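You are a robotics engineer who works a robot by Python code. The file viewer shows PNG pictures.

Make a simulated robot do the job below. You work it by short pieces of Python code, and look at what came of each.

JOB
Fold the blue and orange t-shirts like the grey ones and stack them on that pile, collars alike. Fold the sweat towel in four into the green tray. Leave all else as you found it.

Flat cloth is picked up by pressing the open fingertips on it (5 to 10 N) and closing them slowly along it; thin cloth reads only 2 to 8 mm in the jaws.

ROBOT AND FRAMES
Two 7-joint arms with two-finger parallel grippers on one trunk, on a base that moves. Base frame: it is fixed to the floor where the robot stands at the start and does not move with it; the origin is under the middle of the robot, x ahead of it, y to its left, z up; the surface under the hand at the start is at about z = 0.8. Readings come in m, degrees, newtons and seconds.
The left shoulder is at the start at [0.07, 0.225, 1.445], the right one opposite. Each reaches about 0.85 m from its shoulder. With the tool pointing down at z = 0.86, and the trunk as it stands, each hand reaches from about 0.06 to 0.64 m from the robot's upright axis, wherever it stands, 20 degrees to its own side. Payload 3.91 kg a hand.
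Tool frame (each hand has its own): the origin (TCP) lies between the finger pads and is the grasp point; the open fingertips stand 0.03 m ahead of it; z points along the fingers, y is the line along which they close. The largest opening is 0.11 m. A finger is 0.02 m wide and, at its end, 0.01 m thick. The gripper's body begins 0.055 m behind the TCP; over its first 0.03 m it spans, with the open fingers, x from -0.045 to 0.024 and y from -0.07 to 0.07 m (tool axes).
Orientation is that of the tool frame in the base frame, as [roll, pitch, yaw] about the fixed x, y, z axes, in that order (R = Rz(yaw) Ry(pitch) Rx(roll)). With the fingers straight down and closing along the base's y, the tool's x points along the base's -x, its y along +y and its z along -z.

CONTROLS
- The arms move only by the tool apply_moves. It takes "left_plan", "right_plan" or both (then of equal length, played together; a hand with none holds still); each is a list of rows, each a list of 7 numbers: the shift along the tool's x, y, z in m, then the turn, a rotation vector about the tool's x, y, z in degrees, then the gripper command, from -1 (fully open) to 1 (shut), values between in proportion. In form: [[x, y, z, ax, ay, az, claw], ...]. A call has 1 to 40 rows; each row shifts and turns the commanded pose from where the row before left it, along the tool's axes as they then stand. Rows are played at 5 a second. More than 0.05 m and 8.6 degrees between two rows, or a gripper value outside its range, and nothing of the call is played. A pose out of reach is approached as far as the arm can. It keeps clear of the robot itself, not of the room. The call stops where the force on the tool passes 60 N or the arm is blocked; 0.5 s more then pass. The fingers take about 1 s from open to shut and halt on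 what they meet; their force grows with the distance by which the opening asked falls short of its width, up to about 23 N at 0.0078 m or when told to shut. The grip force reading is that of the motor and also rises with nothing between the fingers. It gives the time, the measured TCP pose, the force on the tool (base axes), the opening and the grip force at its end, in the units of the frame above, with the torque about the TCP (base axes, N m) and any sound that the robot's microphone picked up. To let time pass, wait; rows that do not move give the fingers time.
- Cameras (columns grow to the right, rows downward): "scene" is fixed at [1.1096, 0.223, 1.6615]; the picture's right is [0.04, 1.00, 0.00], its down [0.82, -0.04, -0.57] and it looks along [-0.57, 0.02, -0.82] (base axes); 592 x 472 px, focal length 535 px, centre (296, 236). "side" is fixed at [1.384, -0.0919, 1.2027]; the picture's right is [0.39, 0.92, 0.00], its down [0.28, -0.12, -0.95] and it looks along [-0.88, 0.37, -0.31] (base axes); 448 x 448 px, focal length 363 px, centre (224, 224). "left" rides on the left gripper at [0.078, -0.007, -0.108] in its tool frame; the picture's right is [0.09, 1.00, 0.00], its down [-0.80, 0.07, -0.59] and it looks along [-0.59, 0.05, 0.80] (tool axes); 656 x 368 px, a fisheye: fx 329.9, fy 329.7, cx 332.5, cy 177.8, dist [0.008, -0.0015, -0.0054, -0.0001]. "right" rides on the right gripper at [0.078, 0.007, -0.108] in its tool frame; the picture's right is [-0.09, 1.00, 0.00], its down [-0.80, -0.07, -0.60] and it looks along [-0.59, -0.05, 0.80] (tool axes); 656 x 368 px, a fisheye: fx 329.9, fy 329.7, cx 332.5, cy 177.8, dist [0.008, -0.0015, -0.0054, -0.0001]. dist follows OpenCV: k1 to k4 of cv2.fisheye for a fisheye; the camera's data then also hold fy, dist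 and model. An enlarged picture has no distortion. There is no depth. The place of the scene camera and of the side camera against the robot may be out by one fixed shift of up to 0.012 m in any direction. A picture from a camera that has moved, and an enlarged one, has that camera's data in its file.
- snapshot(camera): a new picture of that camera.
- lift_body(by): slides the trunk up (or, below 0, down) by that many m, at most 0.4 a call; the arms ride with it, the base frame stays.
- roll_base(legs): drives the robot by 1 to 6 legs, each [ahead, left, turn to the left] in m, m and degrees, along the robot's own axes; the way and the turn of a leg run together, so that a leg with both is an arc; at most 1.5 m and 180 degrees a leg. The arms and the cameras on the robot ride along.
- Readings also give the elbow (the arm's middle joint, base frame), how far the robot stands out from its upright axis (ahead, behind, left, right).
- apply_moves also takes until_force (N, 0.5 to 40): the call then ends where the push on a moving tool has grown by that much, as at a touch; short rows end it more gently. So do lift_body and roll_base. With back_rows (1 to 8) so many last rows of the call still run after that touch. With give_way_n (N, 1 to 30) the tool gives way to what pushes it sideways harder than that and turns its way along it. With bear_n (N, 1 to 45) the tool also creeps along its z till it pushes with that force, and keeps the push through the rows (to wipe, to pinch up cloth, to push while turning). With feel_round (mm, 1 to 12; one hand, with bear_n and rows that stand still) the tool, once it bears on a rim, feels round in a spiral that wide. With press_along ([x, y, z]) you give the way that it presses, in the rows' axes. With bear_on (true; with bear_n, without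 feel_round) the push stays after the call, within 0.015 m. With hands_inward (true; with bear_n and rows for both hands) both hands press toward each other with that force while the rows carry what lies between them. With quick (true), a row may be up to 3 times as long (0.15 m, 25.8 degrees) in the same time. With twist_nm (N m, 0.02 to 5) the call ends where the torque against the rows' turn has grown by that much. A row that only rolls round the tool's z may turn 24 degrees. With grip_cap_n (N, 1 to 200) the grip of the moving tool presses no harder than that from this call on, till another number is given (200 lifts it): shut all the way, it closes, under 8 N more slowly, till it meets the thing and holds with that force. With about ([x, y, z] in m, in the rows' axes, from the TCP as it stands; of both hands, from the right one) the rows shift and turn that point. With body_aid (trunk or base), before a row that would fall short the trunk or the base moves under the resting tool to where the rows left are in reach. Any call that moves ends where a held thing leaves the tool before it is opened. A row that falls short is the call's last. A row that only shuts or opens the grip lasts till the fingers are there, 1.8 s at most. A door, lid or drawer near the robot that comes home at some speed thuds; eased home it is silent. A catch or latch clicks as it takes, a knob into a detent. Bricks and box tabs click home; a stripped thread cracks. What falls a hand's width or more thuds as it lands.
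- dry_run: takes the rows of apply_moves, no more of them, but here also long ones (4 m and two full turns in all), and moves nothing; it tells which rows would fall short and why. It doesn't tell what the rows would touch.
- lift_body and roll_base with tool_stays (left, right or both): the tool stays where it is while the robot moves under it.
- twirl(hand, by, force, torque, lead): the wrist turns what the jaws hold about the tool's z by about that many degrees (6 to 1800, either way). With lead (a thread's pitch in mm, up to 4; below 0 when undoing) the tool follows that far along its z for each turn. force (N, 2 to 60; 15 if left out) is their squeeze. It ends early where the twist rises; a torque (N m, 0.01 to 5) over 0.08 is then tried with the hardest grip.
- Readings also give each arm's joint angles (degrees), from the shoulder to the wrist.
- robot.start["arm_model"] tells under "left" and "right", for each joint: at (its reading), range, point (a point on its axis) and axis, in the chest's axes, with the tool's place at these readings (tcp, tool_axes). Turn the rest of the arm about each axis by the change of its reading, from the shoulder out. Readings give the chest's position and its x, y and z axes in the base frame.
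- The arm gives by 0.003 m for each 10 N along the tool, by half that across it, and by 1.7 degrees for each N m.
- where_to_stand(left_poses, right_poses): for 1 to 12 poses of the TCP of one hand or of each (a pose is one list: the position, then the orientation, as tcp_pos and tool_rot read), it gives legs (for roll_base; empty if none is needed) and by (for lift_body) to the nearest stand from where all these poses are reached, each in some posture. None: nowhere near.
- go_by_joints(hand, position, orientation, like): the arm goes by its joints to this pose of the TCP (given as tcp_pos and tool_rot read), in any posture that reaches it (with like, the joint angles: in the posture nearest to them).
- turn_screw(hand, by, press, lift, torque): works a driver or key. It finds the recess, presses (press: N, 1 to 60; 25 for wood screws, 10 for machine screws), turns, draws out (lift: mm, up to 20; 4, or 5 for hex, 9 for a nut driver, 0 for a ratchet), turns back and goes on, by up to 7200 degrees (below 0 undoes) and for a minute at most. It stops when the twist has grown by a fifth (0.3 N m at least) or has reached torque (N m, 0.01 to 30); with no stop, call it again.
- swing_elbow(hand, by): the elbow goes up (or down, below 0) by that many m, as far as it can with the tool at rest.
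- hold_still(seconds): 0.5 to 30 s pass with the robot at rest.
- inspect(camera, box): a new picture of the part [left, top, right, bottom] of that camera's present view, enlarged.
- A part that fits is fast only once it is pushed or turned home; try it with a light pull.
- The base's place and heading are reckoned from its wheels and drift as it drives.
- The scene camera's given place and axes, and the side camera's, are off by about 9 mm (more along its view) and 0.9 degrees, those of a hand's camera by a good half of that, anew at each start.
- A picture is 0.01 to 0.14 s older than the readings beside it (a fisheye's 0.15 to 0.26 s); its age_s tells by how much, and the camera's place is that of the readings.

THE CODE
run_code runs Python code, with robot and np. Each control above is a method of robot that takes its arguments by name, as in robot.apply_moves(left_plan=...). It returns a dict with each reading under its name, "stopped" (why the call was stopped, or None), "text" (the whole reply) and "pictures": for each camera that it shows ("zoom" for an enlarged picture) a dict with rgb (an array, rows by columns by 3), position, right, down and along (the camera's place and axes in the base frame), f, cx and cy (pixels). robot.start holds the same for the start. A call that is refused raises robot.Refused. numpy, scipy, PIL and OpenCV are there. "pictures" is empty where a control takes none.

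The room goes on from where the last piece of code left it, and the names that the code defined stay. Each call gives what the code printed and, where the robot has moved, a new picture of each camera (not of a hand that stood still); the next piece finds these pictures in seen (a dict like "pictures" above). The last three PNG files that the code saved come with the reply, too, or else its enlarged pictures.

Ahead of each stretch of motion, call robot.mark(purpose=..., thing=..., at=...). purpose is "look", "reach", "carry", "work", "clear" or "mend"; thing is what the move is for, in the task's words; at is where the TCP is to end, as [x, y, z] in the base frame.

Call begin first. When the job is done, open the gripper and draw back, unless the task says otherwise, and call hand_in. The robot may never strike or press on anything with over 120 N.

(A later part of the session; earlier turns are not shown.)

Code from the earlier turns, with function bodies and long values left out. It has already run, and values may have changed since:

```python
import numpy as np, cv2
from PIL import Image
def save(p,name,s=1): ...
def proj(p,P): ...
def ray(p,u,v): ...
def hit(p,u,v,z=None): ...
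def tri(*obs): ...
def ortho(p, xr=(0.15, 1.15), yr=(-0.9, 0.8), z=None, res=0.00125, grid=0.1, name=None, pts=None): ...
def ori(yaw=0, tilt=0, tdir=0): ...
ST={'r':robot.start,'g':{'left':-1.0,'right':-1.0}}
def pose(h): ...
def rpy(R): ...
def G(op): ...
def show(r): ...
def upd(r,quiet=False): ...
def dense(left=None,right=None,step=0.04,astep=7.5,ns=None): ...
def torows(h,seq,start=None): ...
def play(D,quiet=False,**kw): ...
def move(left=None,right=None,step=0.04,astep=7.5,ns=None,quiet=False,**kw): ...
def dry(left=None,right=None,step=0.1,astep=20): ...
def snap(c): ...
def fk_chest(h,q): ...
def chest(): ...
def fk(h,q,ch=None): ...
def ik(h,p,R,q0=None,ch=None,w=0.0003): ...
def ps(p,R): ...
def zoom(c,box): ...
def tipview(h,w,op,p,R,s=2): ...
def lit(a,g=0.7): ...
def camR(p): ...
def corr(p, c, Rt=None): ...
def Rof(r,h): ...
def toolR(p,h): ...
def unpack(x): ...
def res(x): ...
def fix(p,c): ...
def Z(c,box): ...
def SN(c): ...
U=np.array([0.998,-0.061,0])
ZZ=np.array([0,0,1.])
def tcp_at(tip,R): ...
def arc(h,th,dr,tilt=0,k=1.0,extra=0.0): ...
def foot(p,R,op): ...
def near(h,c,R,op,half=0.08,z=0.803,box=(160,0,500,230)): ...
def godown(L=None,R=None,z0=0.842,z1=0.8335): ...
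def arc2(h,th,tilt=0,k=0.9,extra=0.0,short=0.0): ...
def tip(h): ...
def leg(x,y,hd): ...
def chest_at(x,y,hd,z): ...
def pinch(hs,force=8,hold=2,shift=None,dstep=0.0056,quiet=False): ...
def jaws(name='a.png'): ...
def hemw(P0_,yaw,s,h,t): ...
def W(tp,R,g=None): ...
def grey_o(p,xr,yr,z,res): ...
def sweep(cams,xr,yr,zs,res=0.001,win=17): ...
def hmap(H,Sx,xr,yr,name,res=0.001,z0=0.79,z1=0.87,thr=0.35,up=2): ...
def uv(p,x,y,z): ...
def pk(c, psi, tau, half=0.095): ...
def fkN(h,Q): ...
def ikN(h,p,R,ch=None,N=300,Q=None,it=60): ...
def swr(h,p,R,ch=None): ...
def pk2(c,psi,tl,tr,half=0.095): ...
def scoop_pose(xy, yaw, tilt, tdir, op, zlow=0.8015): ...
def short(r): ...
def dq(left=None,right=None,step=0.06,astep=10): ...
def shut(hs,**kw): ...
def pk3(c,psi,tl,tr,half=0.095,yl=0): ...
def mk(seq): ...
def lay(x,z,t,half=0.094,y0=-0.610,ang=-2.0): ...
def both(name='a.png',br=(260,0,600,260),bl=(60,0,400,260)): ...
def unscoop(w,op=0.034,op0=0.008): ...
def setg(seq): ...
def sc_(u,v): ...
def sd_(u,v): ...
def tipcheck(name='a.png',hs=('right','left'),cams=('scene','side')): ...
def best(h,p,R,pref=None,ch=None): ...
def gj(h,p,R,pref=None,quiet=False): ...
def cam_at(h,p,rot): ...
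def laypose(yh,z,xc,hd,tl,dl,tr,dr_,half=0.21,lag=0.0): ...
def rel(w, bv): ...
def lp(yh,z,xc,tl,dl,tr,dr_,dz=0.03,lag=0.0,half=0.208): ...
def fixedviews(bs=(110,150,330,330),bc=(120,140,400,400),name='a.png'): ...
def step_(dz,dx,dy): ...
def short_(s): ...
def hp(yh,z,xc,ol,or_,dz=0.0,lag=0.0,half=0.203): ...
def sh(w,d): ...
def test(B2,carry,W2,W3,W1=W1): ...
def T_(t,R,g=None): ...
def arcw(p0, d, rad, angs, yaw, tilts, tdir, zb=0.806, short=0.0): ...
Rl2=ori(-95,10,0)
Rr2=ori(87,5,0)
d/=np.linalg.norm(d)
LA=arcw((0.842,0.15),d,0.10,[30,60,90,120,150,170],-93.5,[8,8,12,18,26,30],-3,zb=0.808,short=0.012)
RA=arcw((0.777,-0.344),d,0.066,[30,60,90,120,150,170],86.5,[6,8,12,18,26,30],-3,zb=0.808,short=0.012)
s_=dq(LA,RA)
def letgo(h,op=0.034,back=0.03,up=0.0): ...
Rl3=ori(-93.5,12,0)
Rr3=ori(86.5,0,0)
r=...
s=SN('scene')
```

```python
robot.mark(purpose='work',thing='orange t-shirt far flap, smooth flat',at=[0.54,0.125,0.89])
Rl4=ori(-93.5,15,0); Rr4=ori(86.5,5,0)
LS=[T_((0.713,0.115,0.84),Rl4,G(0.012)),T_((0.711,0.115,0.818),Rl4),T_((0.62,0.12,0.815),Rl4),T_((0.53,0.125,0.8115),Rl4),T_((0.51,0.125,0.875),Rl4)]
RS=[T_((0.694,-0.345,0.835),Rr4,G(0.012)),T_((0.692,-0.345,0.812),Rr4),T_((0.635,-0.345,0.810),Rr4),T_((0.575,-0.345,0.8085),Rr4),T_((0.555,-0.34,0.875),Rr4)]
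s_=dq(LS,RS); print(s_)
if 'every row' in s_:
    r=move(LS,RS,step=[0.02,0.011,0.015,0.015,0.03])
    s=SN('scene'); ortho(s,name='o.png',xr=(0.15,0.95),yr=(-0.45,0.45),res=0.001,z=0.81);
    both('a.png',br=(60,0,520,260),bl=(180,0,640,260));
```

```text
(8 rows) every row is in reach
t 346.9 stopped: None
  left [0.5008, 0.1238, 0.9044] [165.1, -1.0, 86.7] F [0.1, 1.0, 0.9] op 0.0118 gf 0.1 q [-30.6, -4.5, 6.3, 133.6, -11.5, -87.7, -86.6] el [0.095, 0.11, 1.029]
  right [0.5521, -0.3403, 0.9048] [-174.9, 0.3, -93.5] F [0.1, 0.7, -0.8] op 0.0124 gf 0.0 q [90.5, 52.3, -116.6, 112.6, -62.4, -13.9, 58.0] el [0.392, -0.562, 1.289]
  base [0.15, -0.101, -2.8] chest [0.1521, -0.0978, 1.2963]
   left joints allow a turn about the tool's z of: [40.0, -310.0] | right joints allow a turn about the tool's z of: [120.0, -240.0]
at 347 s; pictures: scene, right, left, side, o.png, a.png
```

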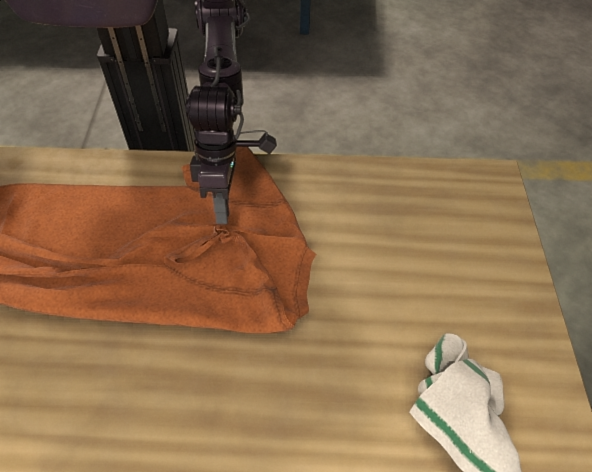

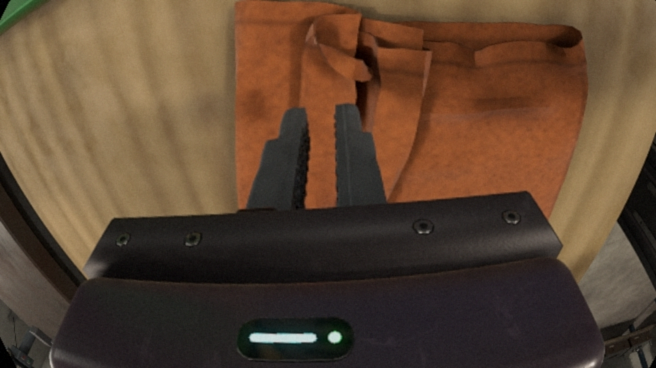

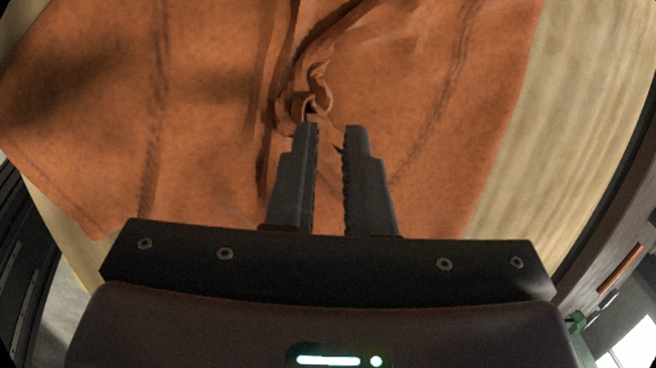

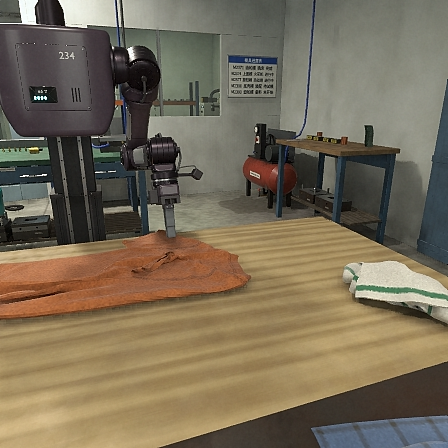

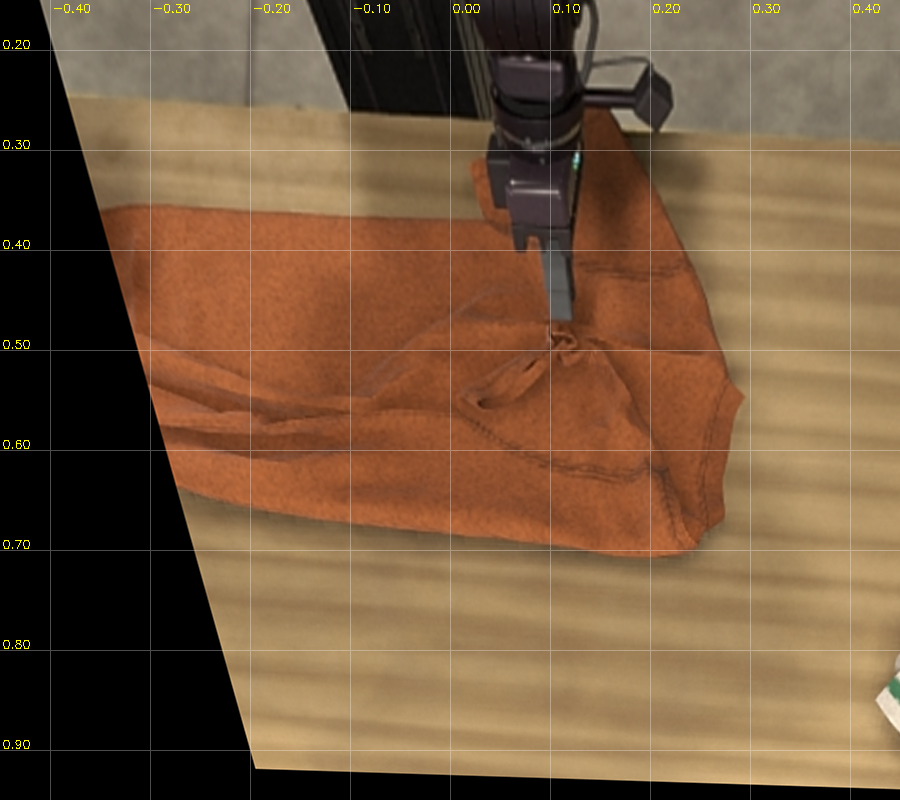

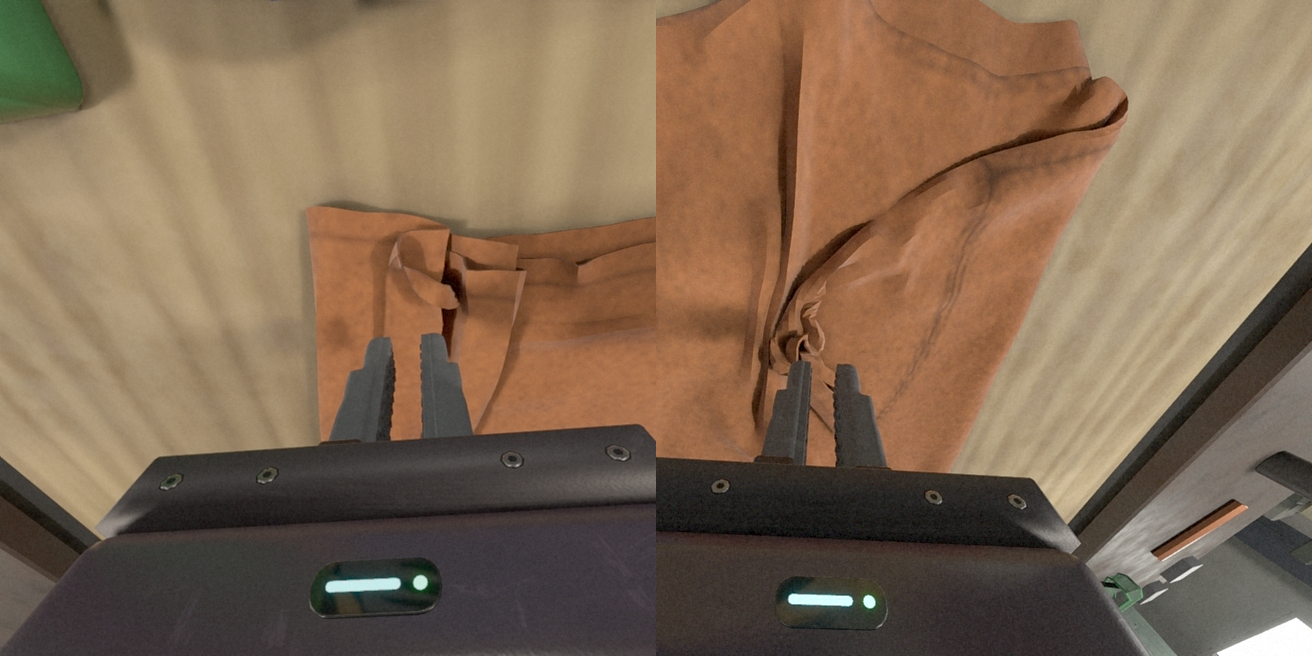

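```python
robot.mark(purpose='reach',thing='orange t-shirt near side',at=[0.314,0.135,0.8335])
r=upd(robot.roll_base(legs=[leg(-0.04,-0.11,-3)]))
a=Z('right',[100,0,560,260]); b=Z('left',[100,0,560,260])
oa=ortho(a,xr=(0.25,0.55),yr=(-0.5,-0.2),res=0.0005,z=0.807,grid=0.05)[:600,:600]; ob=ortho(b,xr=(0.2,0.5),yr=(-0.02,0.28),res=0.0005,z=0.805,grid=0.05)[:600,:600]
Image.fromarray(lit(np.hstack([oa,ob]))).save('a.png')
s=SN('scene'); ortho(s,name='o.png',xr=(0.15,0.95),yr=(-0.45,0.45),res=0.001,z=0.808);
```

```text
t 349.1 stopped: None
  left [0.31, 0.1168, 0.9044] [165.0, -1.0, 86.7] F [0.2, 1.7, 1.0] op 0.0118 gf 0.1 q [-30.6, -4.6, 6.4, 133.6, -11.5, -87.6, -86.7] el [-0.095, 0.102, 1.029]
  right [0.3616, -0.3476, 0.9048] [-174.8, 0.3, -93.5] F [0.5, 0.8, 0.1] op 0.0124 gf 0.1 q [90.5, 52.3, -116.6, 112.6, -62.4, -13.8, 57.9] el [0.201, -0.569, 1.289]
  base [-0.0367, -0.1022, -3.0] chest [-0.0389, -0.105, 1.2963]
at 349 s; pictures: scene, right, left, side, a.png, o.png
```

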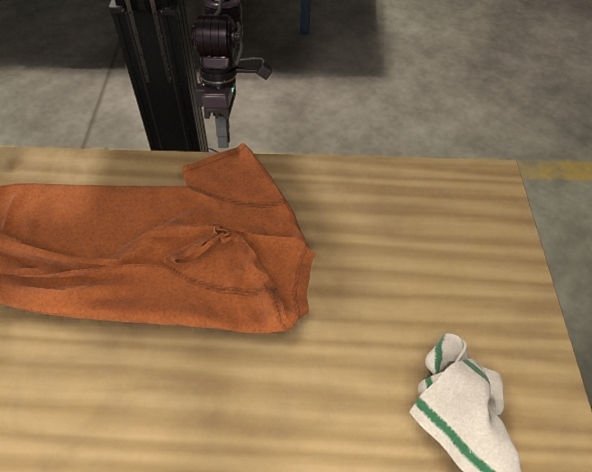

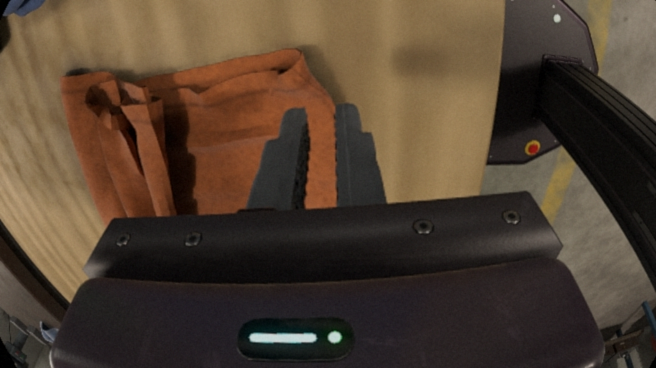

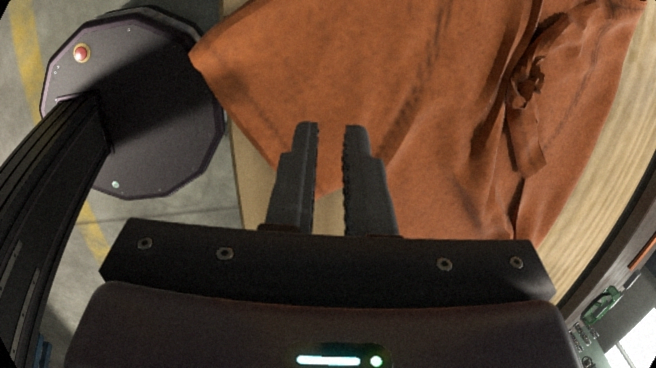

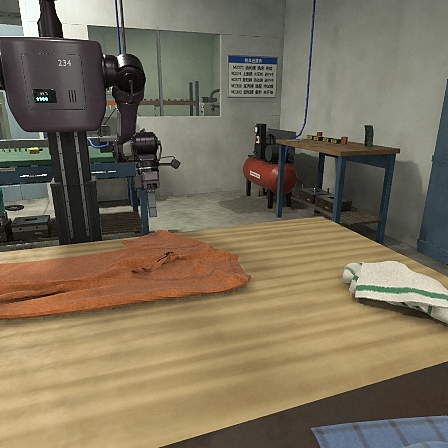

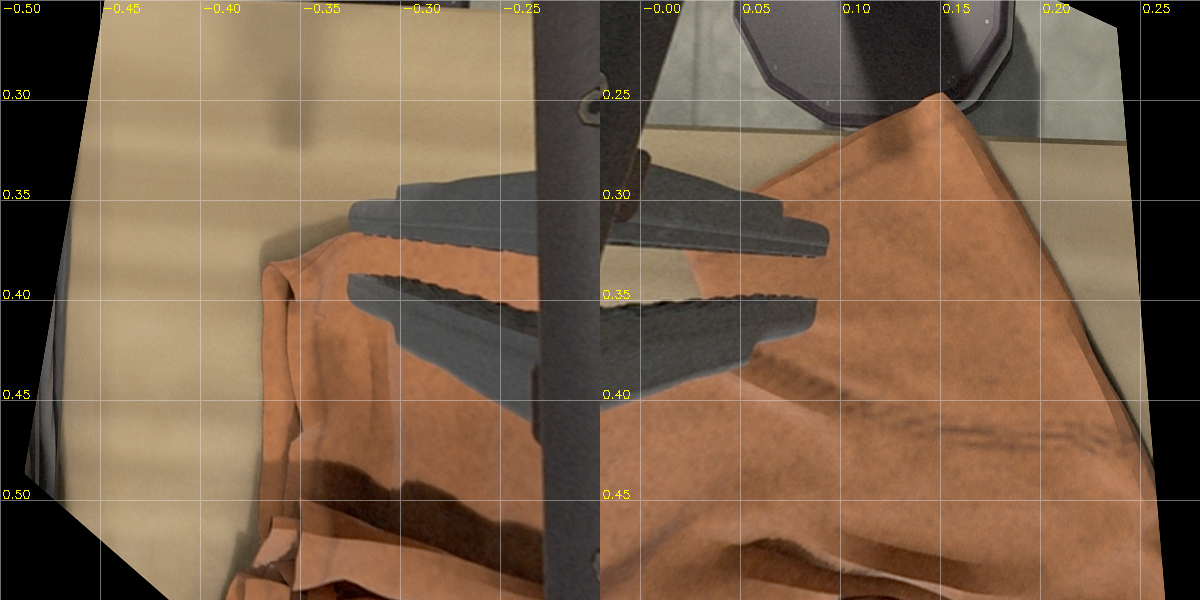

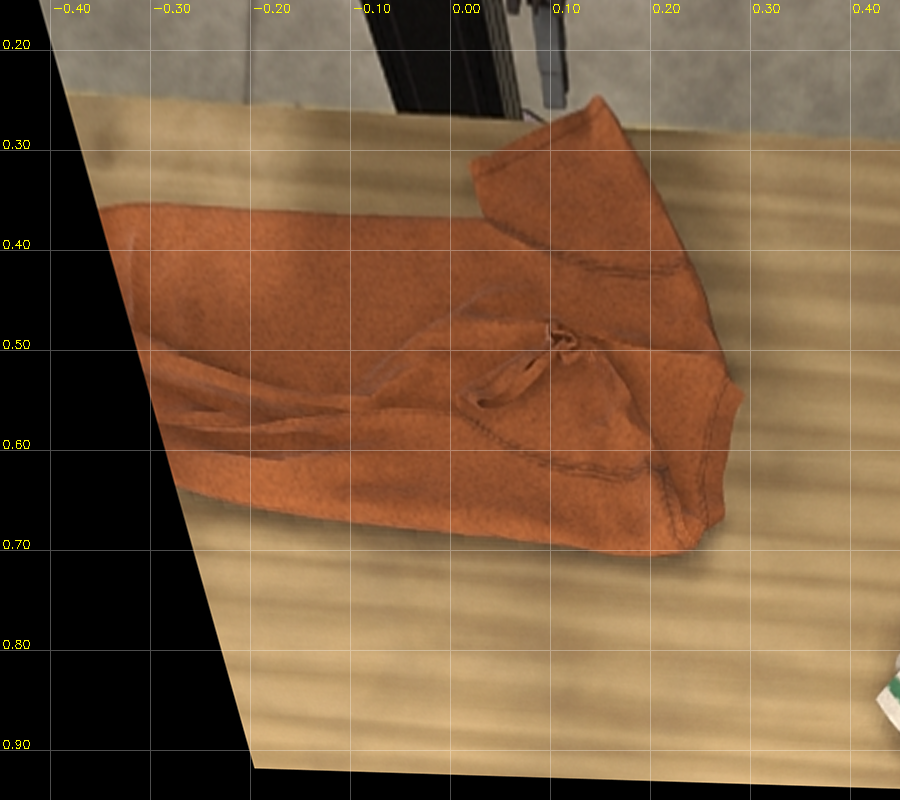

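```python
PL=np.array([0.312,0.127]); PR=np.array([0.403,-0.327]); Rl=ori(-72); Rr=ori(86.5)
LS=[((*PL,0.862),Rl,G(0.044)),((*PL,0.8335),)]; RS=[((*PR,0.862),Rr,G(0.044)),((*PR,0.8335),)]
LD=T_((0.24,0.135,0.825),ori(-75,0,0)); RD=T_((0.31,-0.322,0.825),ori(86.5,0,0))
d=np.array([1,-0.06,0])
LA=arcw((0.24,0.135),d,0.14,[45,90,135,170],-90,[0,0,10,22],178); RA=arcw((0.31,-0.322),d,0.05,[45,90,135,170],86.5,[5,10,20,30],178)
s_=dq(LS+[LD]+LA,RS+[RD]+RA); print(s_)
```

```text
(14 rows) left hand would fall short: row 9, 10, 11, 12, 13, 14 (row 9: joint 6 at its end (1 is at the shoulder); short by 0.019 m and 0.0 degrees; another posture of the arm reaches the last pose; with body_aid the robot looks for a place from which the rows are in reach)
at 349 s; pictures: scene, side
```

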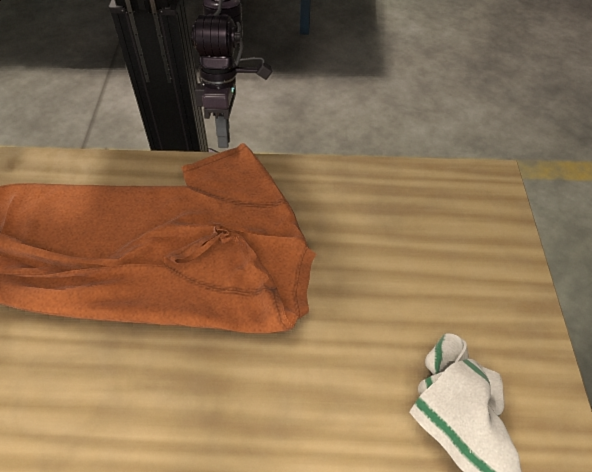

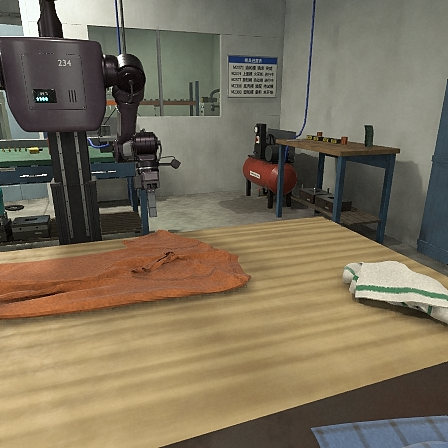

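```python
for dz,tl in [(0,[-15,-18,-8,5]),(0.05,[-10,-12,0,10]),(0.08,[-8,-8,3,12]),(0.08,[-8,-8,8,20])]:
    LA=arcw((0.24,0.135),d,0.14,[45,90,135,170],-90,tl,178)
    f=lambda S:[(np.array(w[0])-ZZ*dz,)+tuple(w[1:]) for w in S]
    print(dz,tl,dq(f(LS+[LD]+LA),f(RS+[RD]+RA))[:200])
```

```text
0 [-15, -18, -8, 5] (15 rows) every row is in reach
0.05 [-10, -12, 0, 10] (14 rows) every row is in reach
0.08 [-8, -8, 3, 12] (14 rows) right hand would fall short: row 14 (row 14: joint 3 at its end (1 is at the shoulder); short by 0.005 m and 2.0 degrees; another posture of the arm reaches the last pose; with body_aid the 
0.08 [-8, -8, 8, 20] (14 rows) right hand would fall short: row 14 (row 14: joint 3 at its end (1 is at the shoulder); short by 0.005 m and 2.0 degrees; another posture of the arm reaches the last pose; with body_aid the
at 349 s; pictures: scene, side
```

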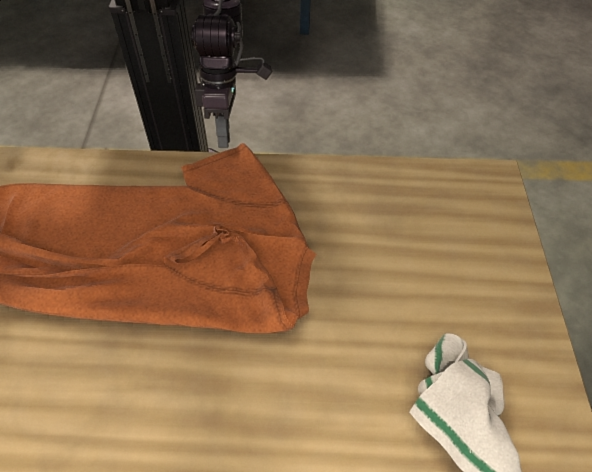

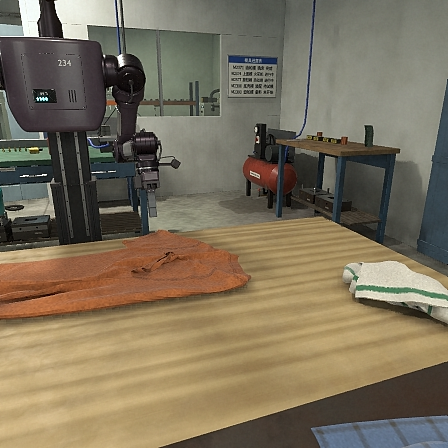

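```python
r=upd(robot.lift_body(by=0.075,tool_stays='both'),True); print(r['stopped'])
r=move([((*PL,0.865),Rl,G(0.044))],[((*PR,0.865),Rr,G(0.044))],step=0.02,ns=[5])
ia=near('right',(*PR,0.8),Rr,0.044,z=0.807); ib=near('left',(*PL,0.8),Rl,0.044,z=0.804)
Image.fromarray(lit(np.hstack([ia,ib]))).save('a.png')
```

```text
None
t 352.4 stopped: None
  left [0.3126, 0.1276, 0.8652] [-179.9, -0.1, 108.2] F [-0.3, 1.0, 1.5] op 0.0441 gf 0.2 q [-21.2, -2.0, 5.2, 110.0, -1.0, -88.6, -73.3] el [-0.05, 0.113, 1.085]
  right [0.4032, -0.3266, 0.865] [-179.9, 0.2, -93.5] F [-0.6, 0.1, 0.8] op 0.0443 gf 0.0 q [76.3, 35.2, -118.0, 85.0, -53.0, -8.4, 50.3] el [0.253, -0.504, 1.302]
  base [-0.0366, -0.1022, -3.0] chest [-0.0366, -0.1044, 1.3717]
   left joints allow a turn about the tool's z of: [160.0, -310.0] | right joints allow a turn about the tool's z of: [140.0, -240.0]
at 352 s; pictures: scene, right, left, side, a.png
```

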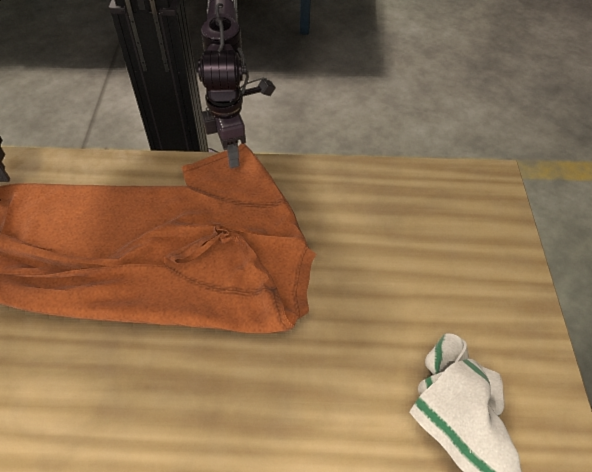

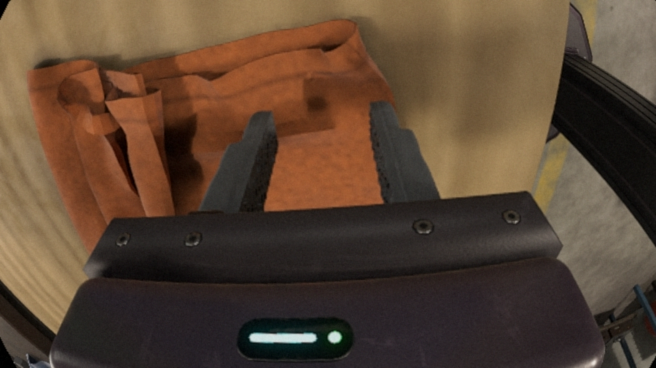

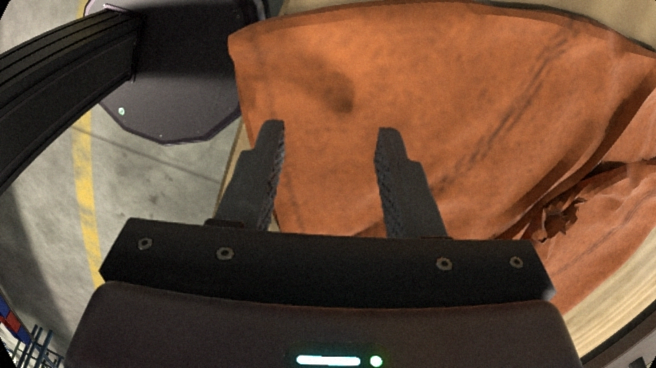

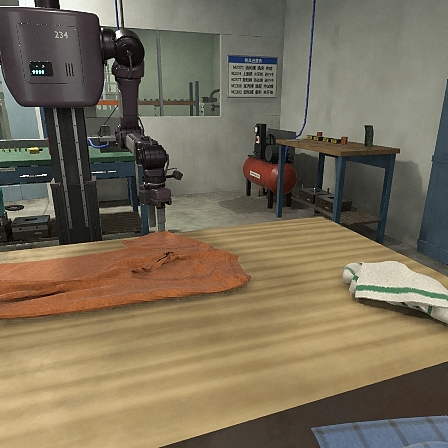

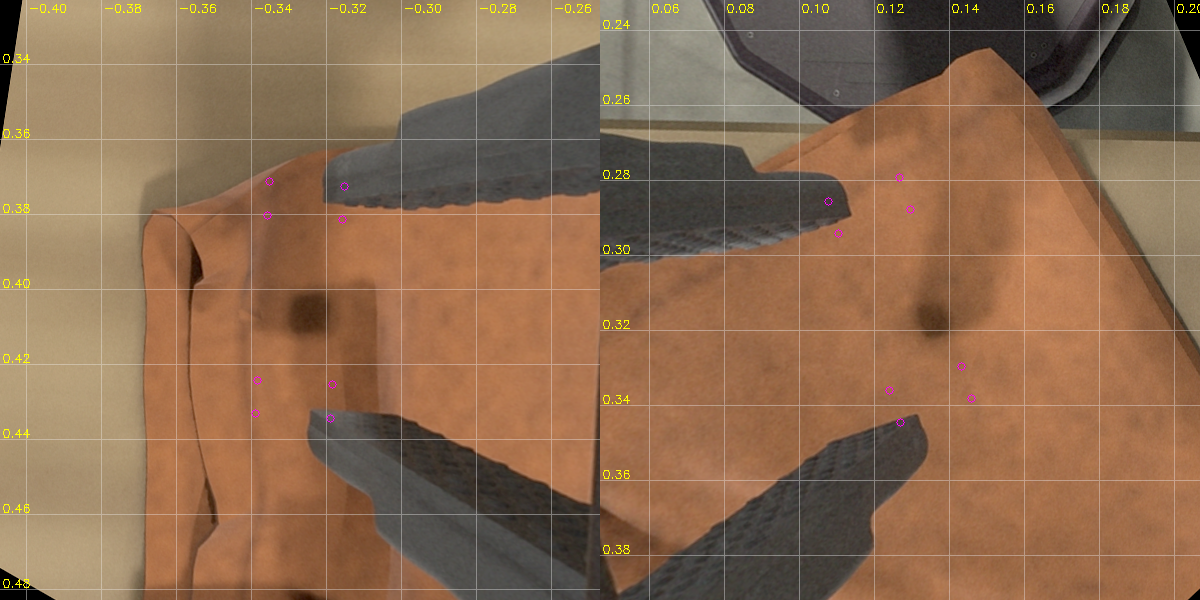

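```python
PR=np.array([0.406,-0.326]); PL=np.array([0.311,0.128])
r=move([((*PL,0.842),Rl,G(0.044)),((*PL,0.8335),)],[((*PR,0.842),Rr,G(0.044)),((*PR,0.8335),)],step=[0.0125,0.0045],quiet=True)
print(ST['r']['left_contact_force'],ST['r']['right_contact_force'])
r=pinch(['left','right'],shift={'left':(np.cos(np.radians(18)),np.sin(np.radians(18)),0),'right':U},dstep=0.0063)
pl,_=pose('left'); pr,_=pose('right')
robot.mark(purpose='work',thing='orange t-shirt near side fold',at=[0.51,0.12,0.85])
r=move([(pl+ZZ*0.02-U*0.012,Rl,1.0)],[(pr+ZZ*0.02-U*0.012,Rr,1.0)],step=0.009)
both('a.png',br=(220,20,440,220),bl=(220,40,440,240));
```

```text
[0.0, 0.5, 0.9] [0.0, 1.8, 2.0]
t 356.6 stopped: None
  left [0.3303, 0.1337, 0.8326] [180.0, 0.3, 108.0] F [-2.2, 0.0, 7.6] op 0.0067 gf 3.5 q [-16.7, -2.2, 7.1, 101.1, -2.3, -84.1, -74.0] el [-0.027, 0.111, 1.079]
  right [0.4271, -0.3271, 0.8327] [179.8, -0.4, -93.7] F [-5.2, 1.6, 8.8] op 0.0063 gf 2.8 q [72.1, 28.8, -117.8, 72.1, -51.2, -4.8, 46.3] el [0.264, -0.475, 1.279]
  base [-0.0366, -0.1023, -3.0] chest [-0.0393, -0.1048, 1.3717]
   left joints allow a turn about the tool's z of: [210.0, -130.0] | right joints allow a turn about the tool's z of: [300.0, -230.0]
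t 358.0 stopped: None
  left [0.3189, 0.1349, 0.8505] [179.9, -0.2, 108.0] F [1.1, 0.4, 0.0] op 0.0034 gf 23.0 q [-19.6, -2.0, 6.7, 106.4, -2.4, -86.5, -73.5] el [-0.042, 0.113, 1.083]
  right [0.4159, -0.3265, 0.8503] [-179.9, 0.2, -93.2] F [0.9, 1.3, -0.2] op 0.0027 gf 22.4 q [74.0, 32.7, -117.1, 79.3, -52.2, -7.1, 47.6] el [0.257, -0.493, 1.291]
  base [-0.0366, -0.1022, -3.0] chest [-0.037, -0.1047, 1.3717]
   left joints allow a turn about the tool's z of: [170.0, -320.0] | right joints allow a turn about the tool's z of: [140.0, -230.0]
at 358 s; pictures: scene, right, left, side, a.png
```

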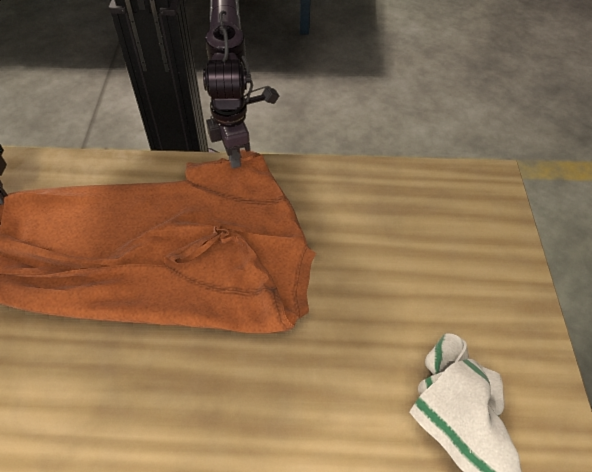

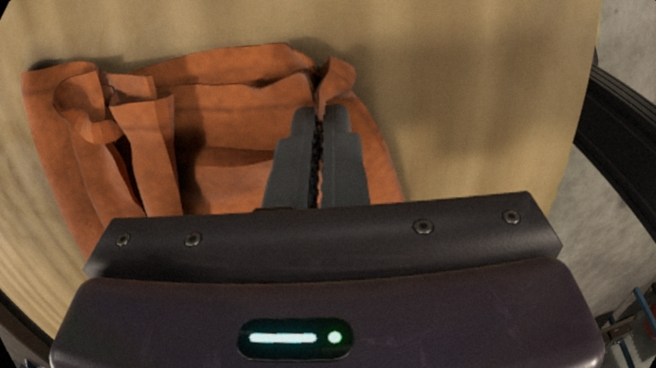

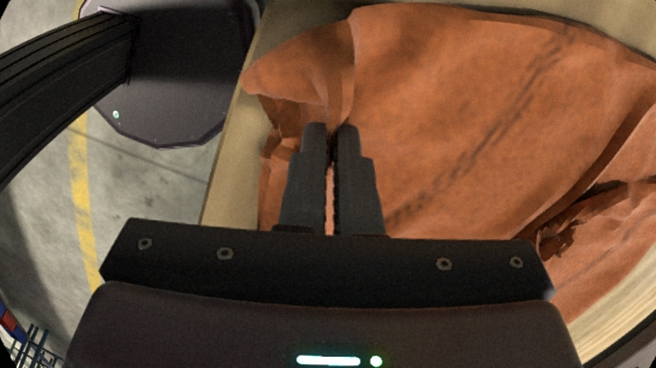

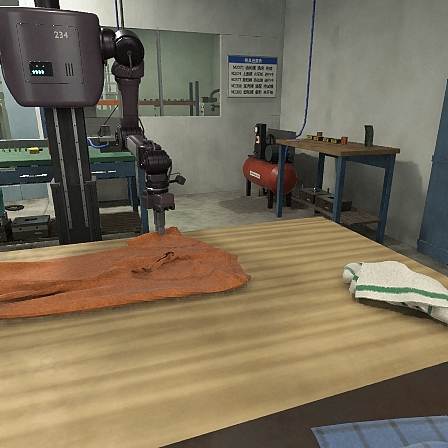

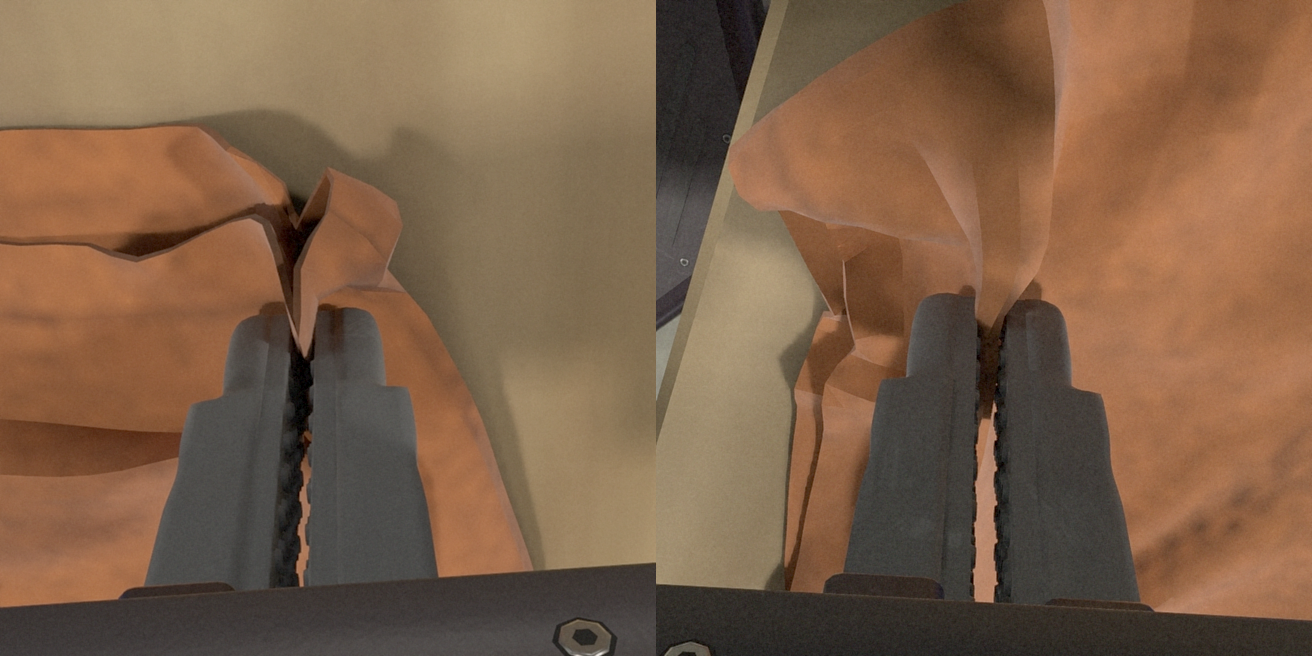

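```python
r=move([T_((0.245,0.135,0.822),ori(-74,0,0))],[T_((0.31,-0.324,0.822),ori(86.5,0,0))],step=0.014)
s=SN('scene'); ortho(s,name='o.png',xr=(0.15,0.95),yr=(-0.45,0.45),res=0.001,z=0.808);
a=Z('right',[0,0,460,260]); oa=ortho(a,xr=(0.2,0.7),yr=(-0.5,-0.1),res=0.0007,z=0.807,grid=0.05); Image.fromarray(lit(oa)).save('a.png')
```

```text
t 360.2 stopped: None
  left [0.2456, 0.1352, 0.8516] [-179.9, 0.1, 106.1] F [1.2, 0.6, 1.4] op 0.0034 gf 23.1 q [-33.5, -4.9, 8.3, 115.9, -5.1, -81.9, -75.4] el [-0.109, 0.102, 1.112]
  right [0.3106, -0.3245, 0.8512] [-179.9, 0.1, -93.7] F [1.5, 0.3, 0.7] op 0.0027 gf 23.1 q [71.9, 43.3, -119.7, 100.5, -49.8, -20.0, 54.0] el [0.221, -0.537, 1.292]
  base [-0.0366, -0.1022, -3.0] chest [-0.0377, -0.1048, 1.3722]
   left joints allow a turn about the tool's z of: [210.0, -130.0] | right joints allow a turn about the tool's z of: [130.0, -240.0]
at 360 s; pictures: scene, right, left, side, o.png, a.png
```

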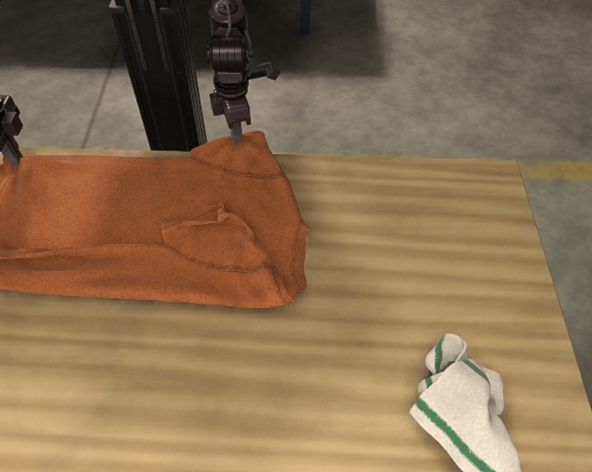

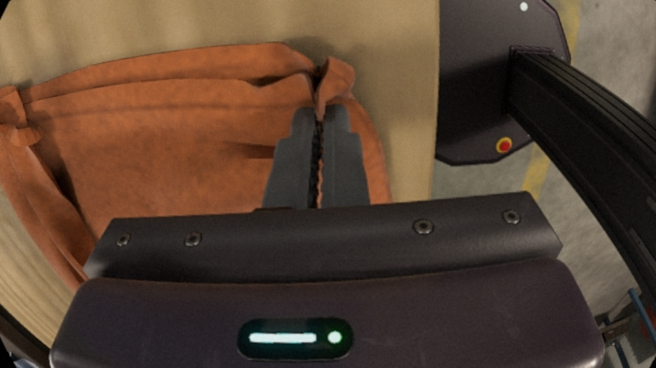

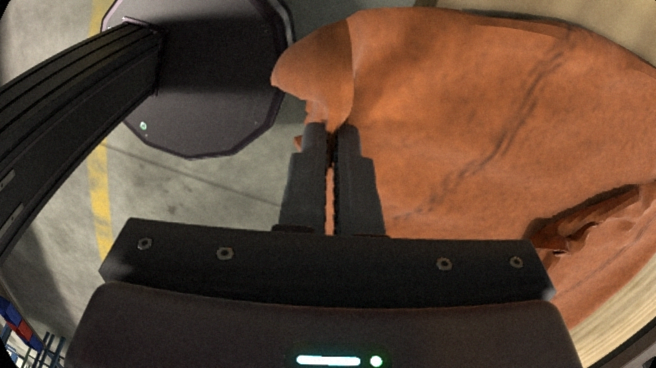

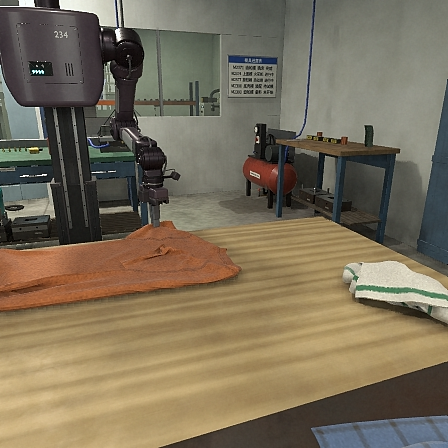

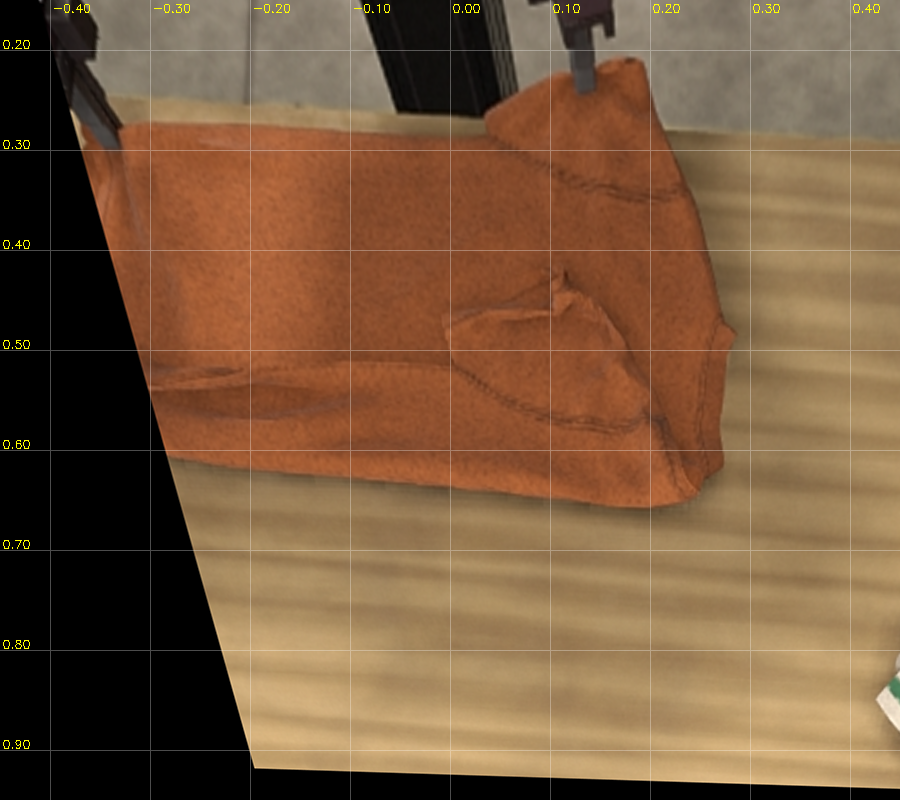

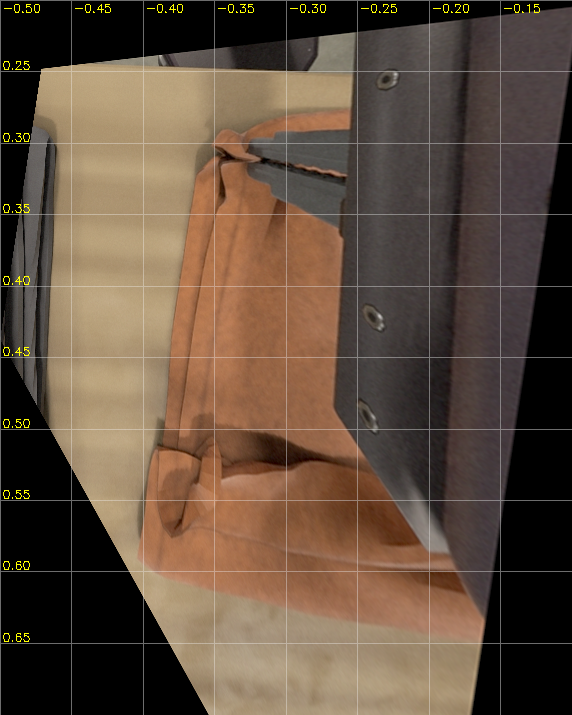

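```python
d=np.array([1,-0.09,0]); d/=np.linalg.norm(d)
LA=arcw((0.244,0.135),d,0.146,[25,50,75,100,125,150,169],-100,[-3,-8,-10,-8,0,10,20],175,zb=0.808,short=0.012)
for i,(yw) in enumerate([-78,-84,-90,-96,-102,-108,-112]):
    t=LA[i][0]+LA[i][1][:,2]*0.03; tl=[-3,-8,-10,-8,0,10,20][i]; LA[i]=T_(t,ori(yw,abs(tl),175 if tl>=0 else -5))[:2]
RA=arcw((0.309,-0.324),d,0.043,[25,50,75,100,125,148,162],85,[0,0,3,8,14,20,24],175,zb=0.811,short=0.006)
s_=dq(LA,RA); print(s_)
if 'every row' in s_:
    r=move(LA,RA,step=0.025); print(tip('left'),tip('right'))
    s=SN('scene'); ortho(s,name='o.png',xr=(0.15,0.95),yr=(-0.45,0.45),res=0.001,z=0.81);
    both('a.png',br=(120,0,520,260),bl=(120,0,520,260));
```

```text
(13 rows) every row is in reach
t 365.2 stopped: None
  left [0.5321, 0.1076, 0.8618] [-160.8, 5.6, 68.6] F [-0.5, 0.8, -0.8] op 0.0034 gf 22.7 q [40.4, 2.5, 1.8, 34.5, -14.7, -94.7, -97.5] el [0.251, 0.119, 1.156]
  right [0.4003, -0.331, 0.8494] [156.0, -0.2, -94.8] F [0.1, 1.0, 0.0] op 0.0027 gf 22.7 q [71.9, 17.5, -120.1, 51.7, -70.0, 21.9, 38.2] el [0.286, -0.421, 1.271]
  base [-0.0366, -0.1022, -3.0] chest [-0.0341, -0.1043, 1.3708]
   left joints allow a turn about the tool's z of: [100.0, -320.0] | right joints allow a turn about the tool's z of: [140.0, -230.0]
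[0.5219 0.1086 0.8336] [ 0.3881 -0.3301  0.822 ]
at 365 s; pictures: scene, right, left, side, o.png, a.png
```

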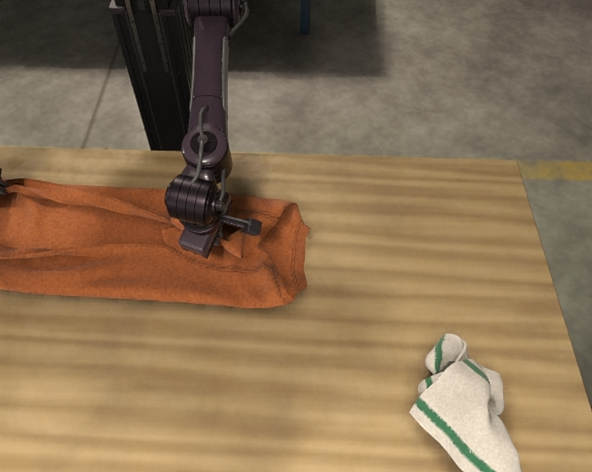

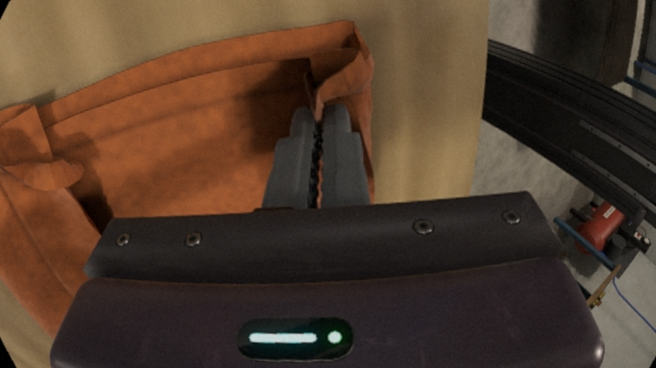

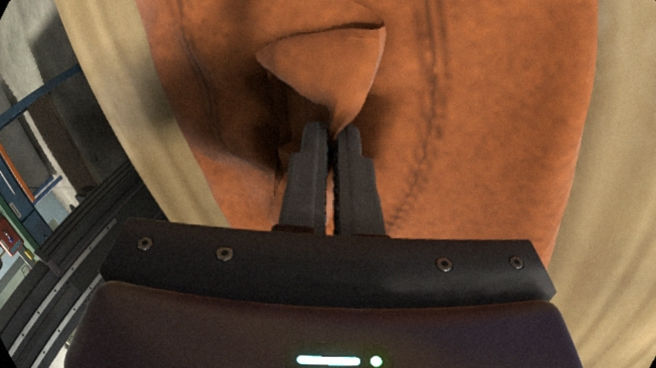

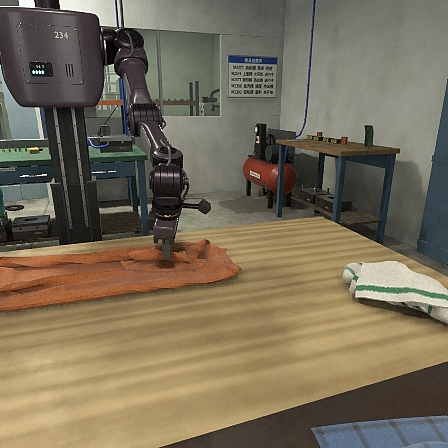

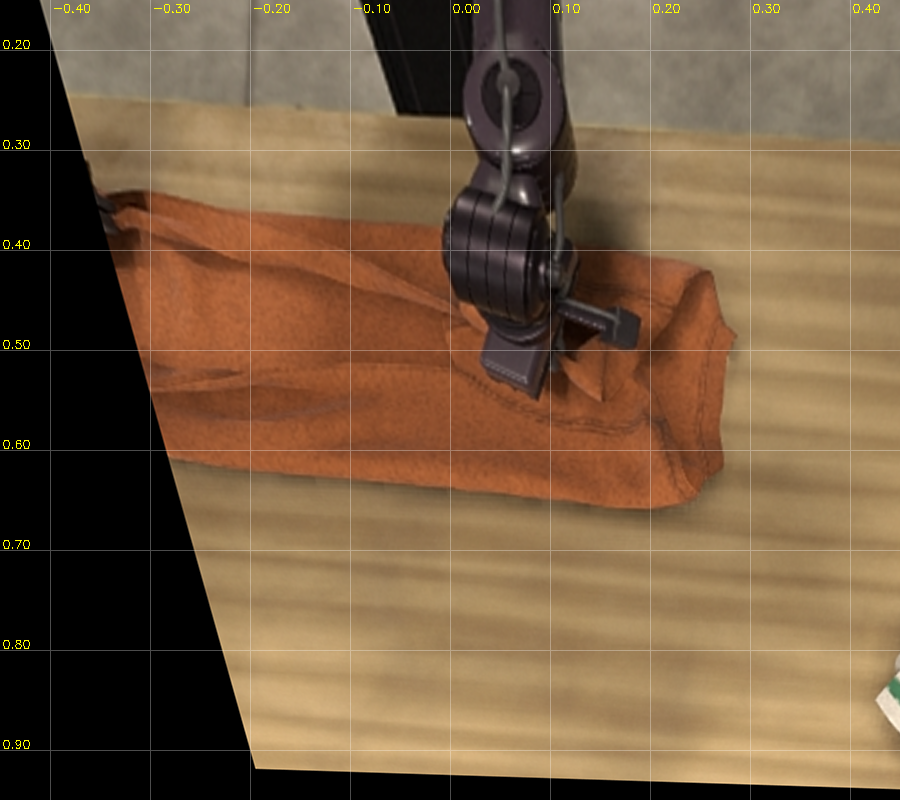

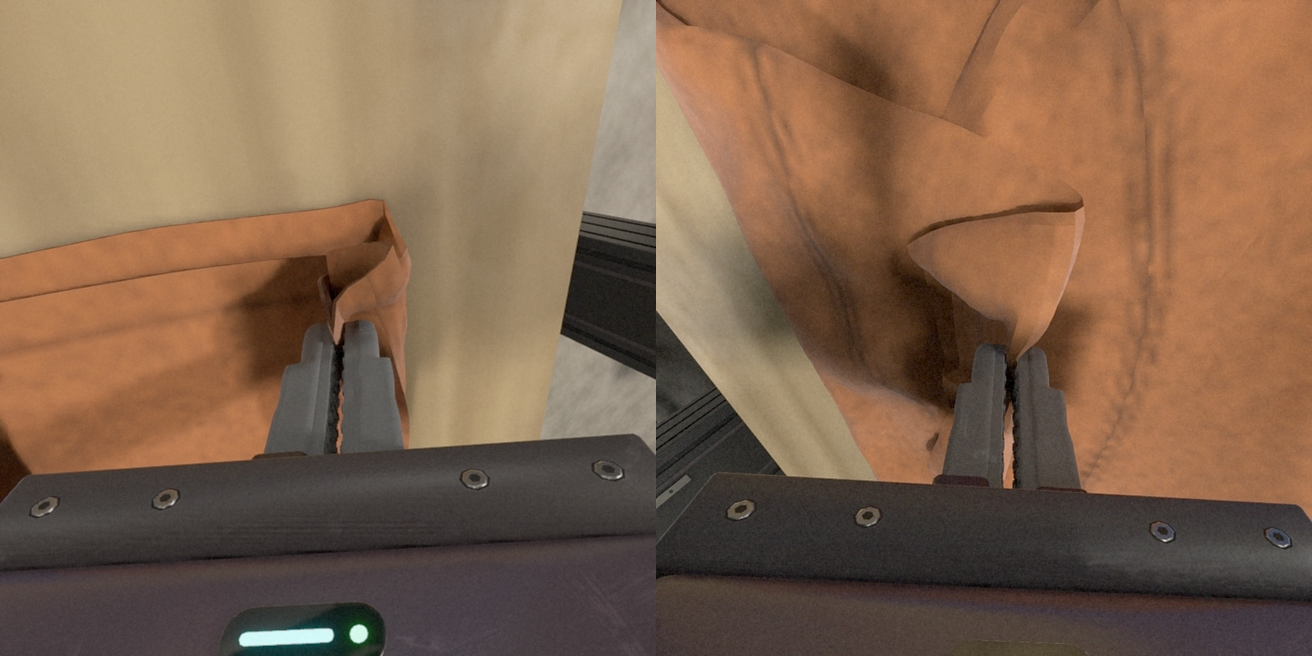

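```python
robot.mark(purpose='clear',thing='orange t-shirt near flap',at=[0.59,0.10,0.91])
Ra=ori(-108,8,175); Rb=ori(-104,6,-5); Rc=ori(85,10,175); Rd=ori(85,0,0)
LS=[T_((0.524,0.108,0.8325),Ra,G(0.036)),T_((0.527,0.108,0.832),Ra),T_((0.595,0.10,0.83),Rb),T_((0.595,0.10,0.885),ori(-104,10,-5))]
RS=[T_((0.398,-0.331,0.821),Rc,G(0.036)),T_((0.403,-0.331,0.820),Rc),T_((0.475,-0.337,0.818),Rd),T_((0.48,-0.337,0.885),Rd)]
s_=dq(LS,RS); print(s_)
if 'every row' in s_:
    r=move(LS,RS,step=[0.02,0.02,0.015,0.03],ns=[2,2,0,0]); print(tip('left'),tip('right'))
    s=SN('scene'); ortho(s,name='o.png',xr=(0.15,0.95),yr=(-0.45,0.45),res=0.001,z=0.81);
    both('a.png',br=(120,0,560,260),bl=(60,0,520,260));
```

```text
(7 rows) every row is in reach
t 368.4 stopped: None
  left [0.5883, 0.1, 0.9155] [170.0, -1.4, 76.1] F [0.4, 1.6, 0.6] op 0.0363 gf 0.1 q [26.1, 1.6, 2.5, 66.2, -9.7, -81.9, -94.1] el [0.191, 0.118, 1.111]
  right [0.4788, -0.338, 0.9155] [180.0, -0.1, -95.2] F [0.0, 0.2, -1.1] op 0.0357 gf 0.1 q [81.3, 30.5, -114.2, 73.1, -60.4, 0.5, 46.4] el [0.272, -0.483, 1.323]
  base [-0.0366, -0.1022, -3.0] chest [-0.035, -0.1047, 1.3714]
   left joints allow a turn about the tool's z of: [210.0, -160.0] | right joints allow a turn about the tool's z of: [140.0, -230.0]
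[0.5935 0.0994 0.886 ] [ 0.4788 -0.3381  0.8855]
at 368 s; pictures: scene, right, left, side, o.png, a.png
```

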